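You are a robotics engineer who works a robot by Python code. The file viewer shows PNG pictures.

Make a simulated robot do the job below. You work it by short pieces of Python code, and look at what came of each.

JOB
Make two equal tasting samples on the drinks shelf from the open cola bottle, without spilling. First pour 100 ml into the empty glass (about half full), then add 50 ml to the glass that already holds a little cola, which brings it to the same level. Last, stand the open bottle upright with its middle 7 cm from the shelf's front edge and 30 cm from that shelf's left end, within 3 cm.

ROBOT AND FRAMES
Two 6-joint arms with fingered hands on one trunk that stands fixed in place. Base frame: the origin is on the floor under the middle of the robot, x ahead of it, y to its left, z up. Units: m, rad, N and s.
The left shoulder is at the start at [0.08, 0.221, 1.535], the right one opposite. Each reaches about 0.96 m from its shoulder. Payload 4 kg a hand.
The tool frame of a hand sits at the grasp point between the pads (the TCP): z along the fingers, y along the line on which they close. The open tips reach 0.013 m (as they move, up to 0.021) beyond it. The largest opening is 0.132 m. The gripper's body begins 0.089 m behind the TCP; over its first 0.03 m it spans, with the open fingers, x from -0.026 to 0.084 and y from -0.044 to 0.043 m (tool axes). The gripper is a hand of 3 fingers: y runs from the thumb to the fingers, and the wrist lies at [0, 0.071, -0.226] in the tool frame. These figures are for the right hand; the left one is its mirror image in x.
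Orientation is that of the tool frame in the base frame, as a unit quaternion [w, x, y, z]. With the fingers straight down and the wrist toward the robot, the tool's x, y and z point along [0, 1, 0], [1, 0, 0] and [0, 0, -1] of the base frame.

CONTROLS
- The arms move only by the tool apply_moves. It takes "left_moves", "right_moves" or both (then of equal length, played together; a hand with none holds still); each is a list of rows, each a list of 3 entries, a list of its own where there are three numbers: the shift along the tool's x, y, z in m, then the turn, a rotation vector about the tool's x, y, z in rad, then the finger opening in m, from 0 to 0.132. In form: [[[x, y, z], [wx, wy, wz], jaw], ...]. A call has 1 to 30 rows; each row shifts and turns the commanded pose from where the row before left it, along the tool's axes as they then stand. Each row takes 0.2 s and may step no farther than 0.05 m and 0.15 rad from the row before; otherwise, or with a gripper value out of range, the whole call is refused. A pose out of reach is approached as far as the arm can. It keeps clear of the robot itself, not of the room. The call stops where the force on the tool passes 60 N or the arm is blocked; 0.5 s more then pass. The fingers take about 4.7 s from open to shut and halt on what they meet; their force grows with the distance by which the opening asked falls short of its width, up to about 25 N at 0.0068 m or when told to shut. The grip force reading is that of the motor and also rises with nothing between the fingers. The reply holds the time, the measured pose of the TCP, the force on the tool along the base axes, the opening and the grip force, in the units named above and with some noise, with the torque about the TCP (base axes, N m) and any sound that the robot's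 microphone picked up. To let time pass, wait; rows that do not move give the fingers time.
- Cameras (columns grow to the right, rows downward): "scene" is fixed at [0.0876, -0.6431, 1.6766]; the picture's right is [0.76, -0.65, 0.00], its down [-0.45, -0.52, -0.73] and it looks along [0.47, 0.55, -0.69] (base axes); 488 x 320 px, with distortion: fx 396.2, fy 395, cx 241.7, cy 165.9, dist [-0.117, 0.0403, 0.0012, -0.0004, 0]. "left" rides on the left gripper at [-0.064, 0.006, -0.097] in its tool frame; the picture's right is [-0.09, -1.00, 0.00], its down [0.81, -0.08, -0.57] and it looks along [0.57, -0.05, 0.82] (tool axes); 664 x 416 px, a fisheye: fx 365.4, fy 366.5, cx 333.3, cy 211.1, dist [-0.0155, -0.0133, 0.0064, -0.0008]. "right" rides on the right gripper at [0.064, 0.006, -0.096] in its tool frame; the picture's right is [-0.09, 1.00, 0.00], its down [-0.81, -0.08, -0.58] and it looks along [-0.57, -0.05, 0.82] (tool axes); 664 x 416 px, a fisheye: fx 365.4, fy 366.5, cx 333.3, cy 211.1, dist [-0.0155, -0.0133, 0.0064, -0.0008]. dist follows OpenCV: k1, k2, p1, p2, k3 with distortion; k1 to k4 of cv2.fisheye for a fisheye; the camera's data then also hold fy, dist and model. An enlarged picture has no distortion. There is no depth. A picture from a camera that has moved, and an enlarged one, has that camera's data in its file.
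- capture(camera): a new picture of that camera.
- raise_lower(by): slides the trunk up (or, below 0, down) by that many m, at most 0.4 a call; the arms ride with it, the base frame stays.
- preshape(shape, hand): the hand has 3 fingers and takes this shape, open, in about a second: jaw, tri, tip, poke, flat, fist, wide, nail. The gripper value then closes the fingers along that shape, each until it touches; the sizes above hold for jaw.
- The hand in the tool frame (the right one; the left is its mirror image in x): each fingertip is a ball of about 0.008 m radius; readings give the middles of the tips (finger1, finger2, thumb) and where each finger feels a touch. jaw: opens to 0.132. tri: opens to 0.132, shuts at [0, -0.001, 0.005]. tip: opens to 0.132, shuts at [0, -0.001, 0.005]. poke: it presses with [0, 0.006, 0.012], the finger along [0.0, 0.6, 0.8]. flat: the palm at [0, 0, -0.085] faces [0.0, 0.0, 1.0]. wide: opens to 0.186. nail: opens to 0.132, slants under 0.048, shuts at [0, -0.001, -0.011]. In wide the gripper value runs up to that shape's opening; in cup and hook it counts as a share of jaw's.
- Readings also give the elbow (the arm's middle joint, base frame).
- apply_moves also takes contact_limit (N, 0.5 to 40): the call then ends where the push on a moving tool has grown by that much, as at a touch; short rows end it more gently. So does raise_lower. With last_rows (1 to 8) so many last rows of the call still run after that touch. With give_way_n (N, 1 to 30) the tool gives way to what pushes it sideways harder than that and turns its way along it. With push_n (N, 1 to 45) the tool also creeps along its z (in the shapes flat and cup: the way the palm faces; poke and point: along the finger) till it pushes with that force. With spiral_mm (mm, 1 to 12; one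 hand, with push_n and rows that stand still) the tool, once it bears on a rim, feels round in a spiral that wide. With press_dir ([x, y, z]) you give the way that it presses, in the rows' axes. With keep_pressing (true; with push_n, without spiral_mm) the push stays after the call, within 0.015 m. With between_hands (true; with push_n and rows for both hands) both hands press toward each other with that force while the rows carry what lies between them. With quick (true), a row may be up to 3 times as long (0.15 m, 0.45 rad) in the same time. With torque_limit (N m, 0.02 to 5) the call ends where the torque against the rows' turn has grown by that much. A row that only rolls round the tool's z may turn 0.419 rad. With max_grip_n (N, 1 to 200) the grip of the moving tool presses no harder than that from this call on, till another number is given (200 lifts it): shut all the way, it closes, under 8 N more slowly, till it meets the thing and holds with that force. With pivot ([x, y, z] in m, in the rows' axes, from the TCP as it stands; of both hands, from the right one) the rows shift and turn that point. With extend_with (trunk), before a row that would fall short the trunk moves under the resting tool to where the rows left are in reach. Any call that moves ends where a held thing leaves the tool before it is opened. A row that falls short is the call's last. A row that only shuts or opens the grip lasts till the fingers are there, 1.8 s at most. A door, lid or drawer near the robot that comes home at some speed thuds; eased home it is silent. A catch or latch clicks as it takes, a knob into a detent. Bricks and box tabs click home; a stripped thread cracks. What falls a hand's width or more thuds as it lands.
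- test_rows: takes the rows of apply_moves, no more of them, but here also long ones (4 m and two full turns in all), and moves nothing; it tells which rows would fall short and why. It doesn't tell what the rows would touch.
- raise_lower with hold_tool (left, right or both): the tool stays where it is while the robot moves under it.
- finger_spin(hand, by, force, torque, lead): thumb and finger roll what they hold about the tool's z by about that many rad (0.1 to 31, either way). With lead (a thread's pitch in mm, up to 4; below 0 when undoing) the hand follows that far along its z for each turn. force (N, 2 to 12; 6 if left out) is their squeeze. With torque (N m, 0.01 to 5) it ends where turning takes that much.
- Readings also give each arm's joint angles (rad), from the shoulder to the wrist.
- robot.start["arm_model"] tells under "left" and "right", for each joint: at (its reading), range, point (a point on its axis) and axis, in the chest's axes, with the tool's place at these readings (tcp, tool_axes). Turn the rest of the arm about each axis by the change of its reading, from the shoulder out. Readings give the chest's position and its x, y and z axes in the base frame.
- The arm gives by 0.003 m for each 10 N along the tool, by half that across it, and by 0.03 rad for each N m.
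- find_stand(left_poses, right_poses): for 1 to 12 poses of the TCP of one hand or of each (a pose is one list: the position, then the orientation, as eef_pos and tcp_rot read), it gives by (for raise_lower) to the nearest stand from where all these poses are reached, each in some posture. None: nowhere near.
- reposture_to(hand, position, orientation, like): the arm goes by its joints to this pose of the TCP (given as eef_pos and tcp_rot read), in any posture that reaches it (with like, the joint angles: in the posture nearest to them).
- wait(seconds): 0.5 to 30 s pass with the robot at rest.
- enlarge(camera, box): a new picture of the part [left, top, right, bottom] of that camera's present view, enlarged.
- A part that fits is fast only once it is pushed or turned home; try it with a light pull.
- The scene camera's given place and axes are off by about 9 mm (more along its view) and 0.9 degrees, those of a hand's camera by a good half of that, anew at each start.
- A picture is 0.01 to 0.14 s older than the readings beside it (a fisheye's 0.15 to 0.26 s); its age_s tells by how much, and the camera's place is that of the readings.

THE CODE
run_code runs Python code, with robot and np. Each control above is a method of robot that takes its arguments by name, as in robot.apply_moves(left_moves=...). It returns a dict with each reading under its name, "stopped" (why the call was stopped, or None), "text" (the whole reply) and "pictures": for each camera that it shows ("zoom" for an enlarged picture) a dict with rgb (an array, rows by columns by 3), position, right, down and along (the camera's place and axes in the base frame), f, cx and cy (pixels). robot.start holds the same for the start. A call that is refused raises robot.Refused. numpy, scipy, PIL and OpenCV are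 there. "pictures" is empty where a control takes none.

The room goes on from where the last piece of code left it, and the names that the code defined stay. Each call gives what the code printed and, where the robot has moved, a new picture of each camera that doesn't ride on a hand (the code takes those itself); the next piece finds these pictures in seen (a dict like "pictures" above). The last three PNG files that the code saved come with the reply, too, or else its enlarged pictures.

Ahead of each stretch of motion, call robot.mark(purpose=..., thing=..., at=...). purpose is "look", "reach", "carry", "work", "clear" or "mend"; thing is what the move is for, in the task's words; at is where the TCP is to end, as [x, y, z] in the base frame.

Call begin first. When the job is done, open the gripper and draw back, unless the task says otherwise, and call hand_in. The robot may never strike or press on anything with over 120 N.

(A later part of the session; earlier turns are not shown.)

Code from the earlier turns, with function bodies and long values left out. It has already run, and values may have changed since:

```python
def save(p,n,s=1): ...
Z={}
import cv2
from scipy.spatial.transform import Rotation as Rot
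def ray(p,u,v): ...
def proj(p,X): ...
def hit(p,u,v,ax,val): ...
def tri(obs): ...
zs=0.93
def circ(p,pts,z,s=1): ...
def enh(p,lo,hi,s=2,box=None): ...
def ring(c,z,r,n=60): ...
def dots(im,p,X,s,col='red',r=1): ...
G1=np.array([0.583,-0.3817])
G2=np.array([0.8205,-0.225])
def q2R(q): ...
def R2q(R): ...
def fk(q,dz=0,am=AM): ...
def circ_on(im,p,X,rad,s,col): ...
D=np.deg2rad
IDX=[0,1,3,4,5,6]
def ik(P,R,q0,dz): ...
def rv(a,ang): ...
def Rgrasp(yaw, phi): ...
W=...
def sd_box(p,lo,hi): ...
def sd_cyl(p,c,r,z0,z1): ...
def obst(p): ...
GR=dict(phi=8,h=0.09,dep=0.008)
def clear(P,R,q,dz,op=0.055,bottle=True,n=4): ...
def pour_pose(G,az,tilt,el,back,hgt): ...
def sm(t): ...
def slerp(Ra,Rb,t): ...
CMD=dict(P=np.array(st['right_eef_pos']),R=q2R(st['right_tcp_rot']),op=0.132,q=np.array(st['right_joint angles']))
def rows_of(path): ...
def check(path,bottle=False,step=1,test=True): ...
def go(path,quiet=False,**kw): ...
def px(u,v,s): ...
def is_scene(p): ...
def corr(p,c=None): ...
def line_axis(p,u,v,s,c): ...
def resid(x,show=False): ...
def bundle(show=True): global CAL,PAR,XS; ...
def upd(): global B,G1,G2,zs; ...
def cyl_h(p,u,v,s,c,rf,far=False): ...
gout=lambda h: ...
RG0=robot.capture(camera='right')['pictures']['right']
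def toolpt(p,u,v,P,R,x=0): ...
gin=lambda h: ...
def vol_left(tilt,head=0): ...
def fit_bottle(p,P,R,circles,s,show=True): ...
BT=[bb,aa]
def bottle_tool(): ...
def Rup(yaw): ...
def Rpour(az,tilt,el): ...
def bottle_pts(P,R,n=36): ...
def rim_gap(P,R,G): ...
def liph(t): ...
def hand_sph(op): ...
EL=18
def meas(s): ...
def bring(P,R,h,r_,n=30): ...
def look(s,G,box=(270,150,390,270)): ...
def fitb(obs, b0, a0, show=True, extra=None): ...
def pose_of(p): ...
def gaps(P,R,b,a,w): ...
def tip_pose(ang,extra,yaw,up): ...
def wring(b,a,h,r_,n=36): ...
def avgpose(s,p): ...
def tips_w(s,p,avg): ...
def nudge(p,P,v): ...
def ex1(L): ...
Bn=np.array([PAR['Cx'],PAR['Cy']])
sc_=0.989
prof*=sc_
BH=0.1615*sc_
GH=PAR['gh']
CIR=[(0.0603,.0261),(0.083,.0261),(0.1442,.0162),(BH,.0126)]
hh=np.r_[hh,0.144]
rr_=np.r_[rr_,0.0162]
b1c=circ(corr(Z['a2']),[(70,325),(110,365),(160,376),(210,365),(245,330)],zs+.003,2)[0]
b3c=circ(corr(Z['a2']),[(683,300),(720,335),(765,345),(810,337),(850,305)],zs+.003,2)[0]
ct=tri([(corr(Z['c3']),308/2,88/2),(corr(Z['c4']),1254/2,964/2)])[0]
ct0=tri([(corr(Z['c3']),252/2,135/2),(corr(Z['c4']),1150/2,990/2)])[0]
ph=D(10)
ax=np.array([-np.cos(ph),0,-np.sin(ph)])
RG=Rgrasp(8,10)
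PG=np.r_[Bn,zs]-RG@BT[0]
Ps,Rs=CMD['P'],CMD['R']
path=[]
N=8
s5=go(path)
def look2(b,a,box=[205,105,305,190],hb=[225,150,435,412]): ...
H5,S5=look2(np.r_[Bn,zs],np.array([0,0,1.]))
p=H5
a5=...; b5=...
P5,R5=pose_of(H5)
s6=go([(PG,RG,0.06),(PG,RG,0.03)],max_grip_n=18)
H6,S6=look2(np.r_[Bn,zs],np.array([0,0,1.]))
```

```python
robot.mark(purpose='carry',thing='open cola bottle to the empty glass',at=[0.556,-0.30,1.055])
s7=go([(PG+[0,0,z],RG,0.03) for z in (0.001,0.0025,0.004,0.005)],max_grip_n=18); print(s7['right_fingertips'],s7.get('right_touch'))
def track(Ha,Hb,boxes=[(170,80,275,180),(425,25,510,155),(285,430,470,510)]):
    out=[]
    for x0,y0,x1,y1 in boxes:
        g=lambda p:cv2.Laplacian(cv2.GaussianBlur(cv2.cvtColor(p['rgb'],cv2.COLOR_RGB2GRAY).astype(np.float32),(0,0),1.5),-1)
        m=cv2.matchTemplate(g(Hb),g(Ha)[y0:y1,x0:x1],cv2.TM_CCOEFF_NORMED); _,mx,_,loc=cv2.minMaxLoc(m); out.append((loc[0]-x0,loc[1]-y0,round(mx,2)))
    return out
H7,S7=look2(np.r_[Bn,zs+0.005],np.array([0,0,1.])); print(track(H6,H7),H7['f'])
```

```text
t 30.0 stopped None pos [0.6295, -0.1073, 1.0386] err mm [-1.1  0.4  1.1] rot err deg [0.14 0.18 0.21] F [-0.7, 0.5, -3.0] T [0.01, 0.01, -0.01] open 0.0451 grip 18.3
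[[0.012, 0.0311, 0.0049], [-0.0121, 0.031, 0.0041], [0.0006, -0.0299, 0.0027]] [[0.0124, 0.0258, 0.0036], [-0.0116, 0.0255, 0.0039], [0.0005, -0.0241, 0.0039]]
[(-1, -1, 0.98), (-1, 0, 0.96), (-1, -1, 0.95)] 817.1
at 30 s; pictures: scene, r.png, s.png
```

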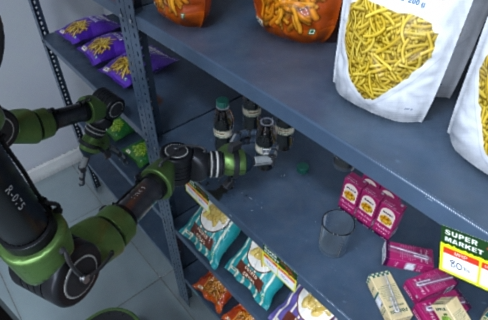

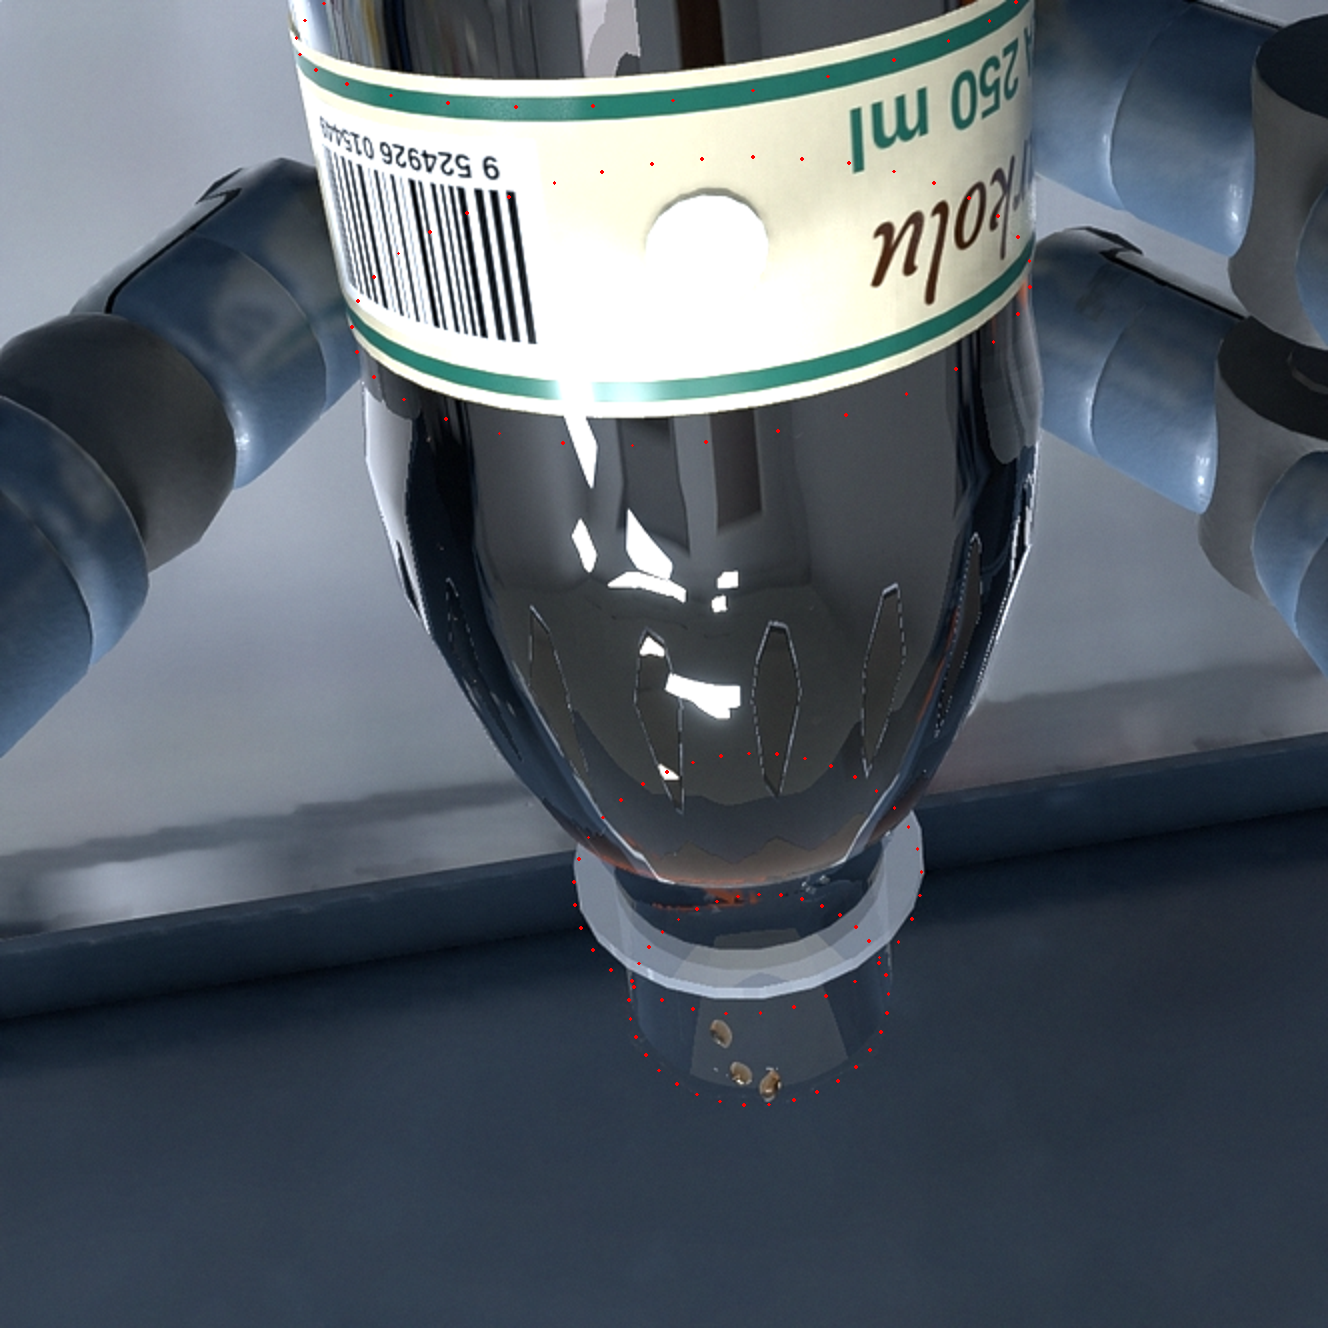

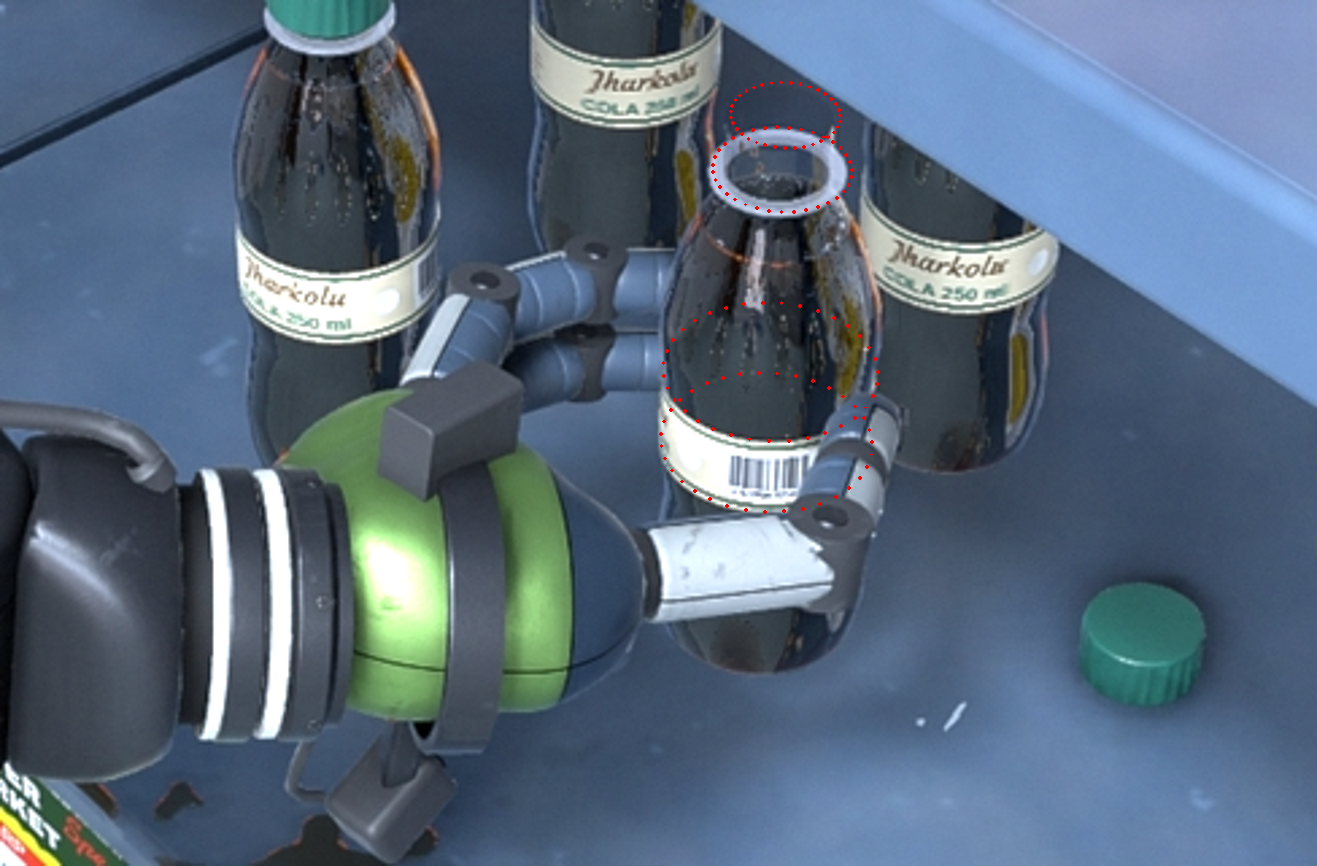

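```python
p=H7
b7,a7=fitb([(p,2,*CIR[0],[(350,61),(450,77),(580,79),(720,70),(870,40),(975,5)],1),(p,2,*CIR[1],[(380,362),(470,399),(580,417),(720,413),(870,384),(990,326)],1),
  (p,2,0.1448,.0162,[(577,878),(597,933),(661,983),(746,999),(831,978),(896,931),(924,863)],1)],np.r_[Bn,zs],[0,0,1])
P7,R7=pose_of(H7); BT[:]=[R7.T@(b7-P7),R7.T@a7]; print(BT,BT[0]+BT[1]*.082,BT[0]+BT[1]*BH)
def Rup(yaw):
    R=Rgrasp(yaw,10); a=R@BT[1]; k=np.cross(a,[0,0,1]); return Rot.from_rotvec(k).as_matrix()@R
def rim_gap(P,R,G):
    X=bottle_pts(P,R); dr=np.maximum(np.linalg.norm(X[:,:2]-G,axis=1)-0.0343,0); dz_=np.maximum(X[:,2]-zs-GH,0)
    return np.hypot(dr,dz_).min(),X[:,2].min()-zs
q=CMD['q']
for tilt,back,hg in [(40,.025,.157),(45,.017,.147),(50,.012,.139),(55,.01,.132),(60,.01,.126),(70,.01,.116),(80,.01,.11)]:
    P,R=pour_pose(G1,-80,tilt,18,back,hg); q,e=ik(P,R,q,0); print(tilt,P,q[IDX].round(2),clear(P,R,q,0,bottle=False),np.round(rim_gap(P,R,G1),3))
for az,el in [(-42,18),(-42,21),(-45,18)]:
  for tilt,back,hg in [(68,.012,.124),(80,.01,.114),(87,.01,.11)]:
    P,R=pour_pose(G2,az,tilt,el,back,hg); q,e=ik(P,R,q,0); print(az,el,tilt,P,q[IDX].round(2),clear(P,R,q,0,n=5),np.round(rim_gap(P,R,G2),3))
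P1,R1=pour_pose(G1,-80,38,EL,0.027,0.159)
P0,R0_=CMD['P'],CMD['R']; c1=P0+[-0.005,-0.01,0.03]; c2=P1+[0,0.09,0.012]
path=[]; N=22
for i in range(1,N+1):
    t=0.1*i/N+0.9*sm(i/N); path.append(((1-t)**3*P0+3*t*(1-t)**2*c1+3*t*t*(1-t)*c2+t**3*P1,slerp(R0_,R1,sm((t-0.1)/0.9)*0.5+0.5*max(0,(t-0.1)/0.9)),0.03))
check(path,True,3)
```

```text
base [ 0.6349 -0.1068  0.9534] axis [0.0033 0.0013 1.    ] tilt 0.20 res mm [-0.1  0.   0.1 -0.1  0.  -0.  -0.2  0.2  0.1  0.1 -0.  -0.2  0.   0.1
 -0.  -0.1  0.1  0.1 -0. ]
[array([ 0.0802, -0.0005,  0.0198]), array([-0.9849,  0.0045, -0.173 ])] [-0.0006 -0.0001  0.0056] [-0.0771  0.0003 -0.0078]
40 [ 0.5529 -0.302   1.0572] [ 0.13 -0.29  2.   -0.47 -0.97 -0.59] G1-th:20 shelf-th:74 cart-f:104 upper-wr:118 [0.025 0.028]
45 [ 0.5536 -0.3059  1.0527] [ 0.18 -0.27  1.99 -0.35 -0.99 -0.65] G1-th:19 shelf-th:67 cart-f:101 upper-wr:115 [0.018 0.026]
50 [ 0.5538 -0.3072  1.0505] [ 0.22 -0.26  1.99 -0.24 -1.02 -0.69] G1-th:19 shelf-th:62 cart-f:99 upper-wr:111 [0.014 0.028]
55 [ 0.5536 -0.3062  1.0497] [ 0.26 -0.25  1.99 -0.14 -1.06 -0.73] G1-th:22 shelf-th:58 cart-f:98 upper-wr:107 [0.012 0.031]
60 [ 0.5532 -0.3037  1.05  ] [ 0.28 -0.24  1.99 -0.05 -1.11 -0.75] G1-th:26 shelf-th:56 cart-f:99 upper-wr:103 [0.012 0.037]
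70 [ 0.5526 -0.3004  1.0534] [ 0.35 -0.21  1.99  0.13 -1.22 -0.78] G1-th:34 shelf-th:55 upper-wr:96 cart-f:99 [0.012 0.051]
80 [ 0.5524 -0.2994  1.061 ] [ 0.41 -0.17  1.98  0.29 -1.34 -0.78] G1-th:40 shelf-th:60 upper-wr:88 cart-f:100 [0.014 0.071]
-42 18 68 [ 0.7295 -0.1823  1.0586] [ 0.18  0.38  1.29  0.37 -1.22 -1.32] G2-B0.12:12 b3-B0.02:16 cart-body:22 upper-wr:48 shelf-B0.02:56 [0.018 0.054]
-42 18 80 [ 0.7299 -0.1827  1.065 ] [ 0.21  0.46  1.18  0.47 -1.37 -1.27] G2-B0.12:10 b3-B0.02:16 cart-body:20 upper-wr:42 shelf-th:64 [0.017 0.075]
-42 18 87 [ 0.7304 -0.1832  1.0706] [ 0.22  0.51  1.11  0.53 -1.44 -1.24] G2-B0.12:11 b3-B0.02:16 cart-body:20 upper-wr:39 shelf-th:68 [0.018 0.089]
-42 21 68 [ 0.7295 -0.1822  1.0589] [ 0.16  0.39  1.31  0.31 -1.26 -1.27] G2-B0.12:12 b3-B0.02:16 cart-body:28 upper-wr:39 shelf-B0.02:56 [0.018 0.054]
-42 21 80 [ 0.7299 -0.1826  1.0653] [ 0.19  0.47  1.2   0.42 -1.4  -1.23] G2-B0.12:10 b3-B0.02:16 cart-body:26 upper-wr:32 shelf-th:67 [0.017 0.075]
-42 21 87 [ 0.7305 -0.1831  1.0709] [ 0.21  0.52  1.13  0.48 -1.48 -1.21] G2-B0.12:11 b3-B0.02:16 cart-body:26 upper-wr:29 shelf-th:71 [0.018 0.089]
-45 18 68 [ 0.7325 -0.1787  1.0586] [ 0.16  0.37  1.31  0.34 -1.2  -1.24] b3-B0.02:9 G2-B0.12:12 cart-body:27 upper-wr:48 shelf-B0.02:56 [0.018 0.054]
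-45 18 80 [ 0.7329 -0.1791  1.065 ] [ 0.19  0.44  1.22  0.45 -1.35 -1.2 ] b3-B0.02:8 G2-B0.12:10 cart-body:25 upper-wr:42 shelf-th:64 [0.017 0.075]
-45 18 87 [ 0.7334 -0.1796  1.0706] [ 0.21  0.49  1.15  0.51 -1.42 -1.18] b3-B0.02:8 G2-B0.12:11 cart-body:24 upper-wr:39 shelf-th:68 [0.018 0.089]
0 [ 0.63  -0.108  1.038] 0.001 0.000 [-0.44 -0.05  1.49 -1.49 -1.   -0.05] 0.0 shelf-B0.02:-2 b1-f:36 b3-B0.02:42 b2-f:112
3 [ 0.627 -0.113  1.045] 0.004 0.000 [-0.43 -0.06  1.53 -1.48 -0.99 -0.07] 0.0 shelf-B0.02:5 b1-f:42 b3-B0.02:47 b2-f:118
6 [ 0.617 -0.129  1.055] 0.009 0.038 [-0.41 -0.11  1.63 -1.37 -1.   -0.13] 0.0 shelf-B0.02:15 b1-f:60 b3-B0.02:62 b2-B0.02:136
9 [ 0.597 -0.161  1.062] 0.014 0.061 [-0.35 -0.18  1.76 -1.19 -1.02 -0.19] 0.0 shelf-B0.02:23 b3-B0.02:92 b1-f:94 G1-th:119
12 [ 0.576 -0.205  1.064] 0.017 0.064 [-0.24 -0.25  1.89 -0.96 -1.02 -0.27] 0.0 shelf-B0.02:28 G1-th:85 cart-B0.10:114 b3-B0.02:129
15 [ 0.56  -0.25   1.062] 0.015 0.047 [-0.08 -0.29  1.97 -0.74 -0.99 -0.39] 0.0 shelf-B0.02:31 G1-th:58 cart-B0.10:94 upper-wr:125
18 [ 0.554 -0.286  1.059] 0.010 0.022 [ 0.06 -0.3   1.99 -0.59 -0.97 -0.51] 0.0 shelf-B0.02:30 G1-th:32 cart-B0.10:85 upper-wr:122
21 [ 0.553 -0.302  1.057] 0.003 0.004 [ 0.12 -0.29  1.99 -0.52 -0.96 -0.57] 0.0 G1-th:20 shelf-B0.02:29 cart-B0.10:83 upper-wr:121
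every row is in reach
right fingertips at the last pose, as now bent (base frame): [[0.559, -0.269, 1.066], [0.566, -0.284, 1.084], [0.55, -0.325, 1.04]]
at 30 s; pictures: scene
```

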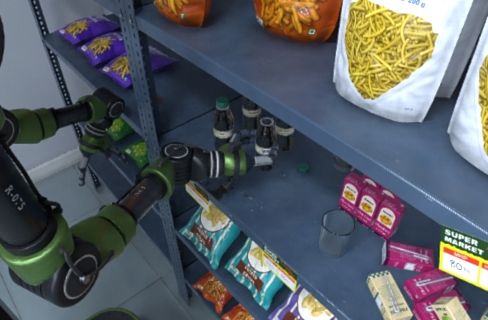

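```python
robot.mark(purpose='carry',thing='open cola bottle to the empty glass',at=P1.tolist())
s8=go(path); print(s8['right_fingertips'],s8.get('right_touch'))
def look(s,G,box=(270,150,390,270)):
    H=robot.capture(camera='right')['pictures']['right']; S=robot.enlarge(camera='scene',box=list(box))['pictures']['zoom']
    Hz=robot.enlarge(camera='right',box=[225,150,435,412])['pictures']['zoom']; print('slip px',track(H7,Hz))
    for p,sc,nm,(P,R) in((H,2,'r',pose_of(H)),(S,2.7,'s',avgpose(s,H))):
        im=enh(p,0,180,sc); c=corr(p)
        for h,r_ in CIR: dots(im,c,bring(P,R,h,r_),sc,'red',1.2)
        for h in (0,GH): dots(im,c,ring(G,zs+h,gout(h),30),sc,'yellow',1.2)
        dots(im,c,ring(G,zs+0.0505,gin(0.0505),30),sc,'cyan',1.2)
        im.save(nm+'.png')
    return H,S
H8,S8=look(s8,G1)
```

```text
t 35.0 stopped None pos [0.5532, -0.3012, 1.0582] err mm [0.3 0.6 1.1] rot err deg [-0.27  0.21  0.04] F [-0.2, 0.6, -3.4] T [0.01, 0.05, 0.0] open 0.0453 grip 17.9
[[0.0117, 0.0309, 0.0051], [-0.0119, 0.0296, 0.0046], [0.0006, -0.0299, 0.0027]] [[0.0108, 0.0252, 0.004], [-0.0122, 0.025, 0.0042], [-0.0001, -0.0241, 0.0037]]
slip px [(-3, -1, 0.96), (-3, -1, 0.96), (-1, 1, 0.56)]
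at 36 s; pictures: scene, r.png, s.png
```

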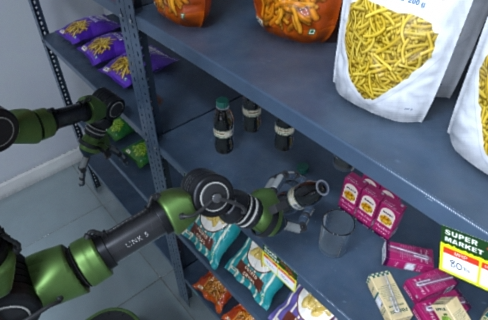

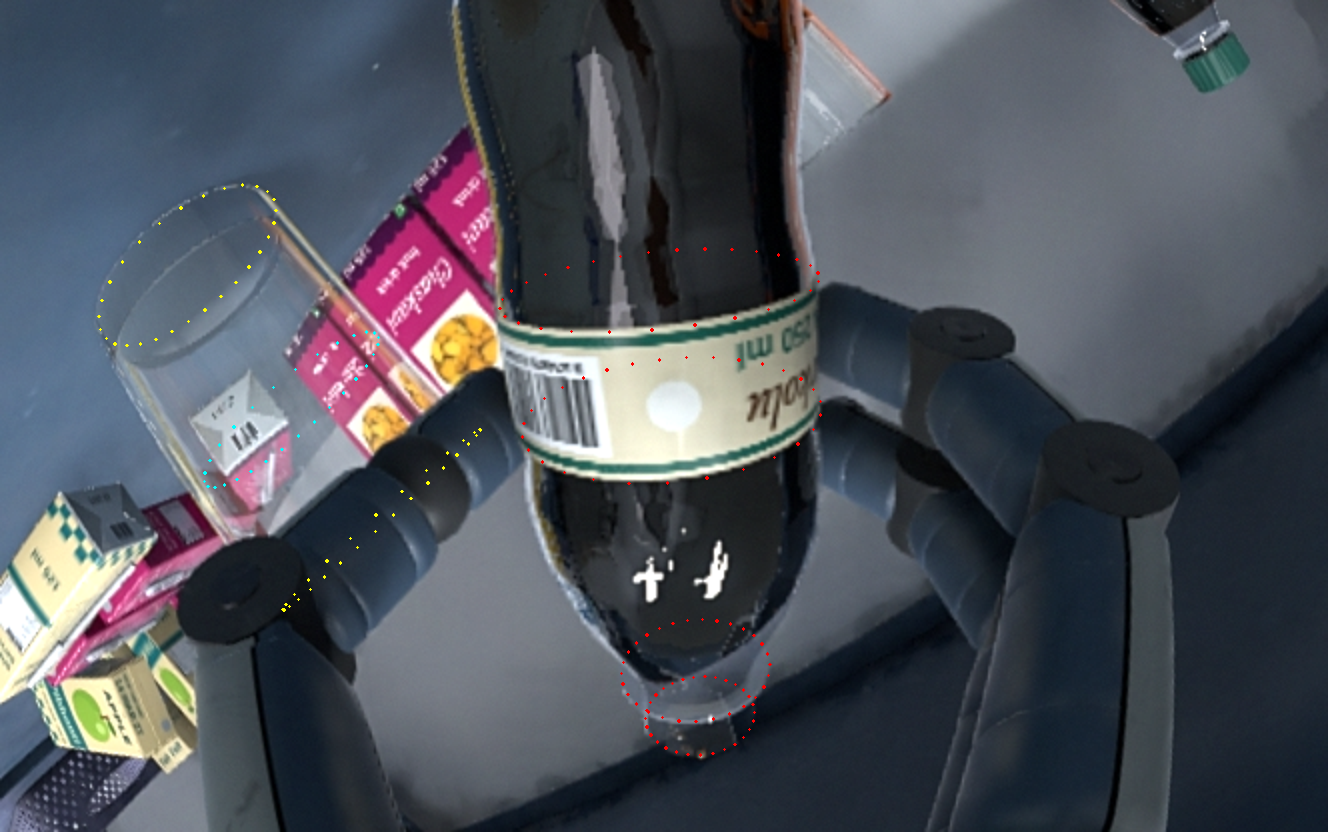

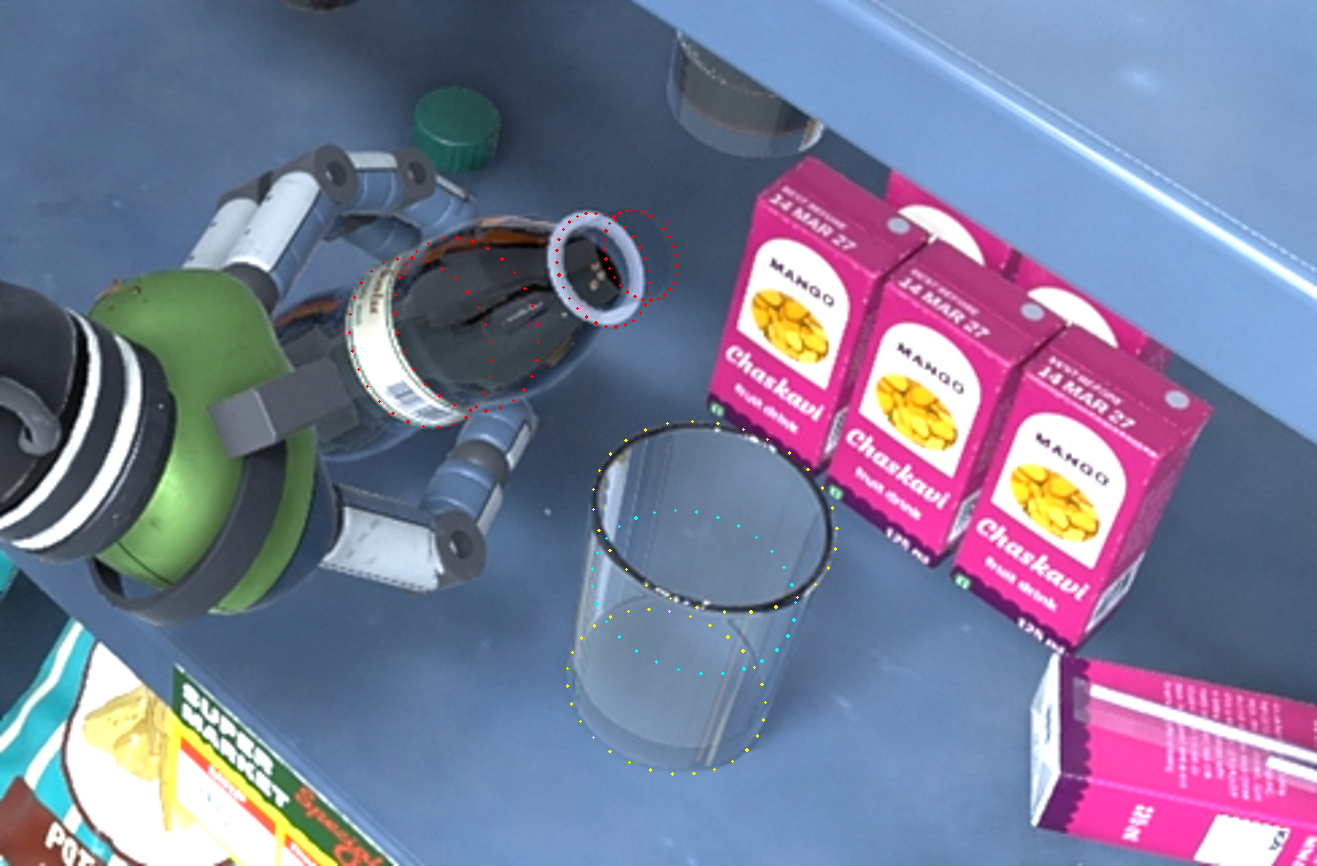

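```python
from scipy.interpolate import RegularGridInterpolator
from scipy.optimize import brentq
h=np.linspace(prof[0,0],.1335,300); Vfull=np.trapezoid(np.pi*np.interp(h,*prof.T)**2,h)*1e6; KV=250/Vfull; print(Vfull)
TG=np.arange(30,96,0.5); HG=np.arange(-0.004,0.0205,0.0005)
TAB=np.array([[KV*vol_left(t,h_) for h_ in HG] for t in TG])
def head(t,V):
    i=int(np.clip((t-TG[0])/0.5,0,len(TG)-2)); f=(t-TG[i])/0.5; return np.interp(V,TAB[i]*(1-f)+TAB[i+1]*f,HG)
def Qw(h_,t,r_=0.012):
    if h_<=0: return 0.
    s=np.sin(D(t)); u=np.linspace(0,min(h_/s,2*r_),40); return 1e6*np.trapezoid(2*np.sqrt(np.maximum(2*r_*u-u*u,0))*np.sqrt(2*9.81*np.maximum(h_-u*s,0)),u)
def simul(ts,tl,V,Cd=0.6,off=0,h0=0,trace=False):
    dt=0.02; V_=V; tr=[]
    for t in np.arange(ts[0],ts[-1]+0.5,dt):
        a=np.interp(t,ts,tl)+off; h_=head(a,V_); q=Cd*Qw(h_-h0,a); V_-=q*dt; tr.append((t,a,h_*1000,q,V-V_))
    return np.array(tr) if trace else V-V_
VB=247.8
tl=[38,39.5,42.5,46.5,51,55.5,60,64,67.3,70,72,73.5,74.7,75.7,76.6,77.4,78.1,78.7,79.2,79.6,80]
ts=list(0.2*np.arange(len(tl))); back_=[78.5,75,71.5,69.5,69]
T=ts+[ts[-1]+1.3]+list(ts[-1]+1.3+0.2*np.arange(1,6)); A=tl+[80]+back_
for Cd in (0.4,0.6,1,3): tr=simul(T,A,VB,Cd,trace=True); print(Cd,tr[-1,4],tr[:,2].max(),tr[:,3].max())
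print(simul(T,A,VB,0.6,trace=True)[::15].round(1))
for tilt in (50,55,60,65,70,75,80,86):
    print(tilt,[(hg,round(rim_gap(*pour_pose(G1,-80,tilt,EL,0.014,hg),G1)[0]*1000)) for hg in (0.1,0.105,0.11,0.115,0.12,0.125,0.13,0.135)])
```

```text
243.43248880881868
0.4 53.655127324478684 9.140122249060907 16.54644430620599
0.6 61.6630030485594 7.96387725989838 19.14251405309712
1 70.50466855602136 6.561981417275105 22.684047861110674
3 83.62167045059894 4.3383608735543255 31.06613453364218
[[ 0.  38.  -4.   0.   0. ]
 [ 0.3 41.  -4.   0.   0. ]
 [ 0.6 46.5 -4.   0.   0. ]
 [ 0.9 53.2 -3.9  0.   0. ]
 [ 1.2 60.   0.7  0.2  0. ]
 [ 1.5 65.6  4.4  6.9  1. ]
 [ 1.8 70.   6.7 14.4  4.3]
 [ 2.1 72.8  7.5 17.6  9.2]
 [ 2.4 74.7  7.8 18.7 14.7]
 [ 2.7 76.2  7.8 18.7 20.3]
 [ 3.  77.4  7.9 18.9 26. ]
 [ 3.3 78.4  7.9 19.1 31.7]
 [ 3.6 79.2  7.9 18.9 37.4]
 [ 3.9 79.8  7.8 18.2 42.9]
 [ 4.2 80.   7.2 15.7 48.1]
 [ 4.5 80.   6.5 12.9 52.3]
 [ 4.8 80.   5.9 10.8 55.9]
 [ 5.1 80.   5.5  9.2 58.9]
 [ 5.4 79.2  4.   5.1 61.2]
 [ 5.7 75.  -2.1  0.  61.7]
 [ 6.  70.5 -4.   0.  61.7]
 [ 6.3 69.  -4.   0.  61.7]
 [ 6.6 69.  -4.   0.  61.7]]
50 [(0.1, 0), (0.105, 0), (0.11, 1), (0.115, 2), (0.12, 5), (0.125, 7), (0.13, 10), (0.135, 13)]
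55 [(0.1, 0), (0.105, 0), (0.11, 3), (0.115, 5), (0.12, 8), (0.125, 11), (0.13, 14), (0.135, 17)]
60 [(0.1, 0), (0.105, 2), (0.11, 5), (0.115, 8), (0.12, 11), (0.125, 15), (0.13, 18), (0.135, 22)]
65 [(0.1, 1), (0.105, 5), (0.11, 8), (0.115, 11), (0.12, 15), (0.125, 18), (0.13, 22), (0.135, 26)]
70 [(0.1, 4), (0.105, 7), (0.11, 11), (0.115, 14), (0.12, 18), (0.125, 22), (0.13, 26), (0.135, 30)]
75 [(0.1, 6), (0.105, 10), (0.11, 13), (0.115, 17), (0.12, 21), (0.125, 25), (0.13, 29), (0.135, 34)]
80 [(0.1, 8), (0.105, 12), (0.11, 16), (0.115, 20), (0.12, 24), (0.125, 29), (0.13, 33), (0.135, 37)]
86 [(0.1, 9), (0.105, 14), (0.11, 19), (0.115, 23), (0.12, 28), (0.125, 32), (0.13, 37), (0.135, 41)]
at 36 s; pictures: none, as the robot has not moved
```

```python
def liph(t): return np.interp(t,[38,45,50,55,60,65,70,75,80,90],[0.159,0.144,0.135,0.127,0.121,0.116,0.112,0.1085,0.106,0.104])
def lipb(t): return np.interp(t,[38,45,52,90],[0.027,0.018,0.013,0.013])
def ppath(G,az,tls,el=None): return [(*pour_pose(G,az,t,EL if el is None else el,lipb(t),liph(t)),0.03) for t in tls]
pa=ppath(G1,-80,tl[1:]); pb=ppath(G1,-80,back_)
robot.mark(purpose='work',thing='pour 100 ml of cola into the empty glass',at=pa[-1][0].tolist())
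sa=go(pa,quiet=True)
if sa['stopped'] is None:
    F1=robot.enlarge(camera='scene',box=[295,185,375,265])['pictures']['zoom']
    sb=go(pb)
print(sa['time'],sa['stopped'],sa['right_eef_pos'],sa['right_force'],np.rad2deg(np.arccos((q2R(sa['right_tcp_rot'])@BT[1])[2])))
enh(F1,0,180,2.7).save('f.png')
H9,S9=look(sb,G1,box=(295,185,375,265))
```

```text
t 42.5 stopped None pos [0.5509, -0.2965, 1.05] err mm [-1.2  1.2  1.2] rot err deg [0.19 0.06 0.26] F [0.0, 0.8, -2.1] T [-0.04, 0.01, 0.0] open 0.0448 grip 17.9
40.4 None [0.5521, -0.2965, 1.0574] [0.5, 0.5, -2.3] 79.79577628068301
slip px [(-5, -2, 0.91), (-5, -1, 0.94), (0, 2, 0.27)]
at 43 s; pictures: scene, f.png, r.png, s.png
```

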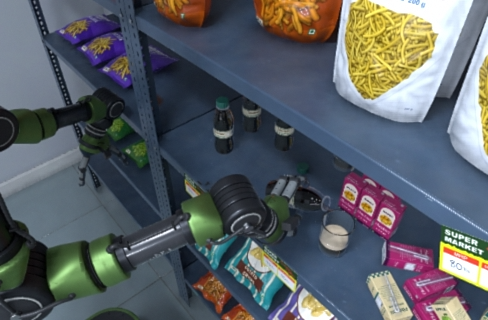

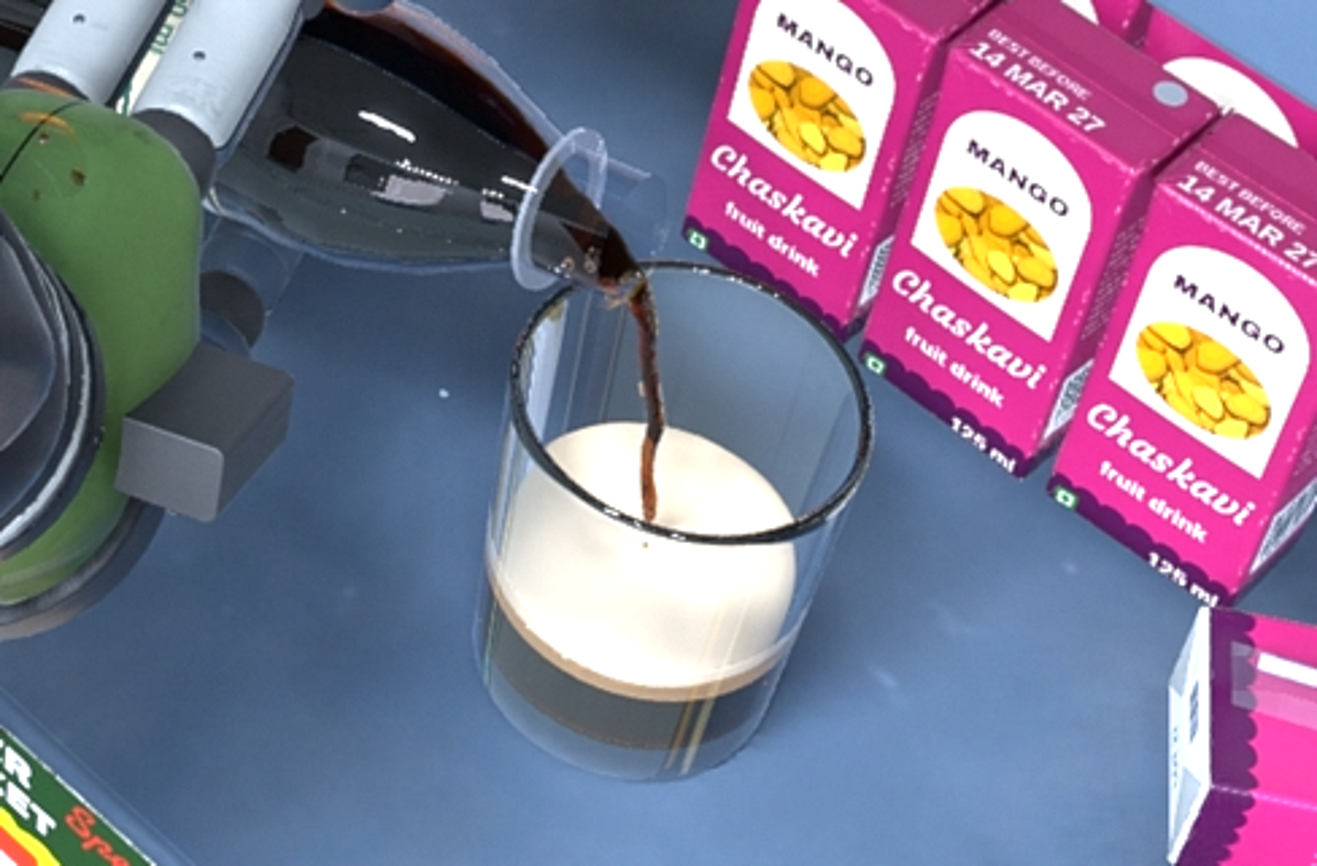

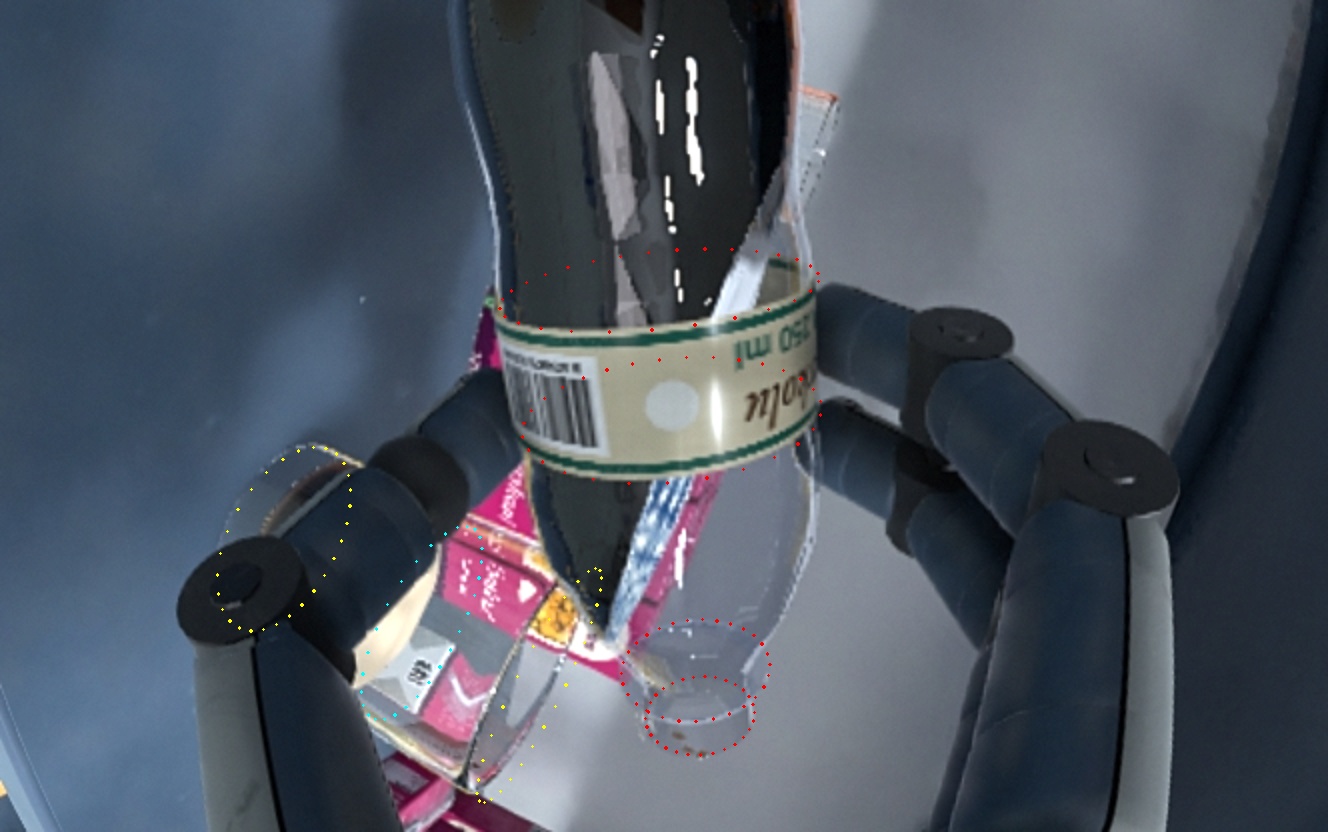

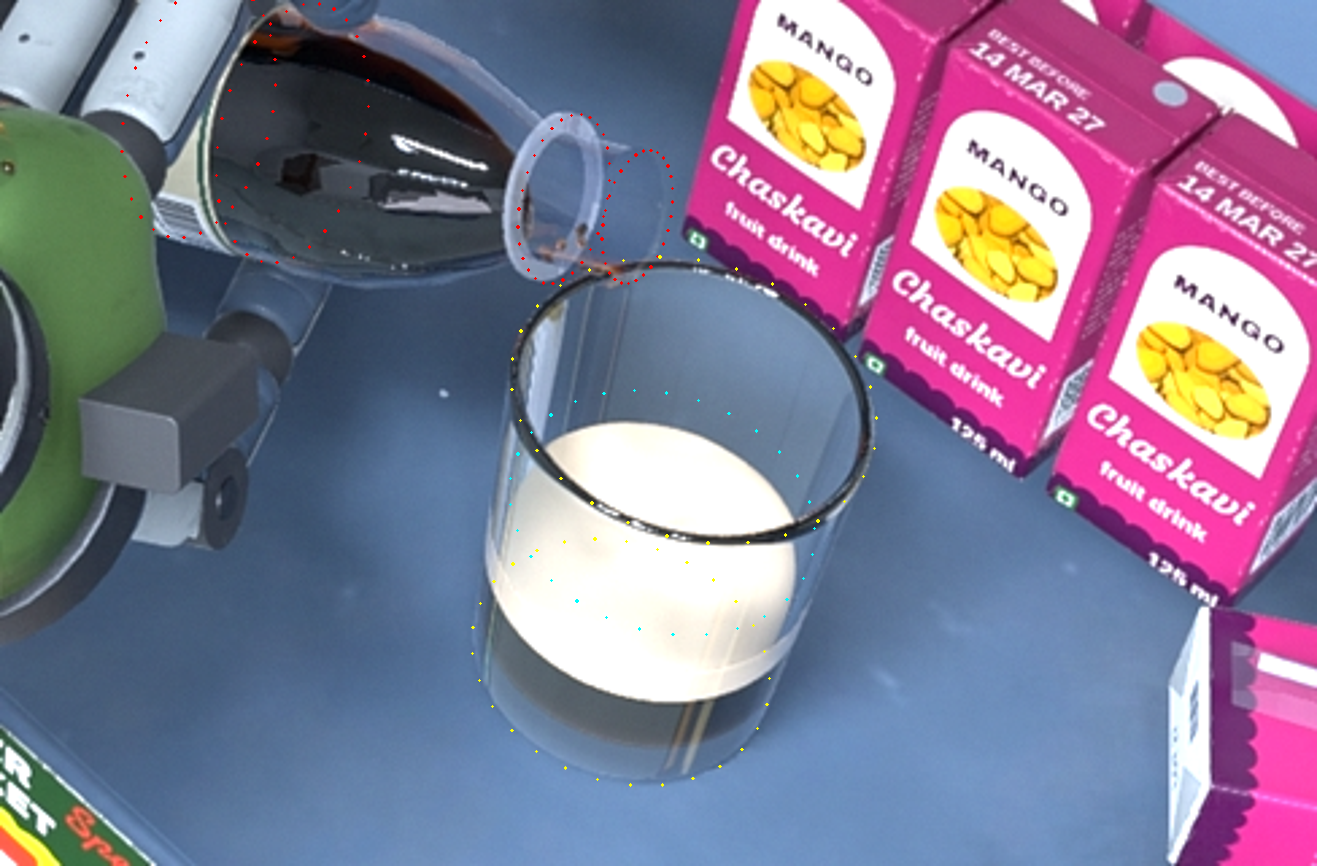

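```python
Hb0=robot.enlarge(camera='right',box=[225,50,435,350])['pictures']['zoom']
sw=robot.wait(seconds=6); print(sw['time'],sw['right_force'],sw.get('right_mean force'),sw['right_touch'])
S10=robot.enlarge(camera='scene',box=[305,203,368,263])['pictures']['zoom']; enh(S10,0,200,2.7).save('s.png')
Hb1=robot.enlarge(camera='right',box=[225,50,435,350])['pictures']['zoom']; enh(Hb1,0,170,2).save('r.png')
Hg1=robot.enlarge(camera='right',box=[100,210,310,410])['pictures']['zoom']; enh(Hg1,0,200,1.6).save('g.png')
print('slip',track(H7,robot.enlarge(camera='right',box=[225,150,435,412])['pictures']['zoom']))
```

```text
49.0 [-0.1, 0.5, -1.8] [-0.1, -0.04, -1.92] [[0.0115, 0.0248, 0.0035], [-0.0123, 0.0247, 0.0039], [0.0006, -0.0237, 0.0043]]
slip [(-5, -2, 0.91), (-5, -1, 0.94), (-1, 2, 0.3)]
at 49 s; pictures: scene, s.png, r.png, g.png
```

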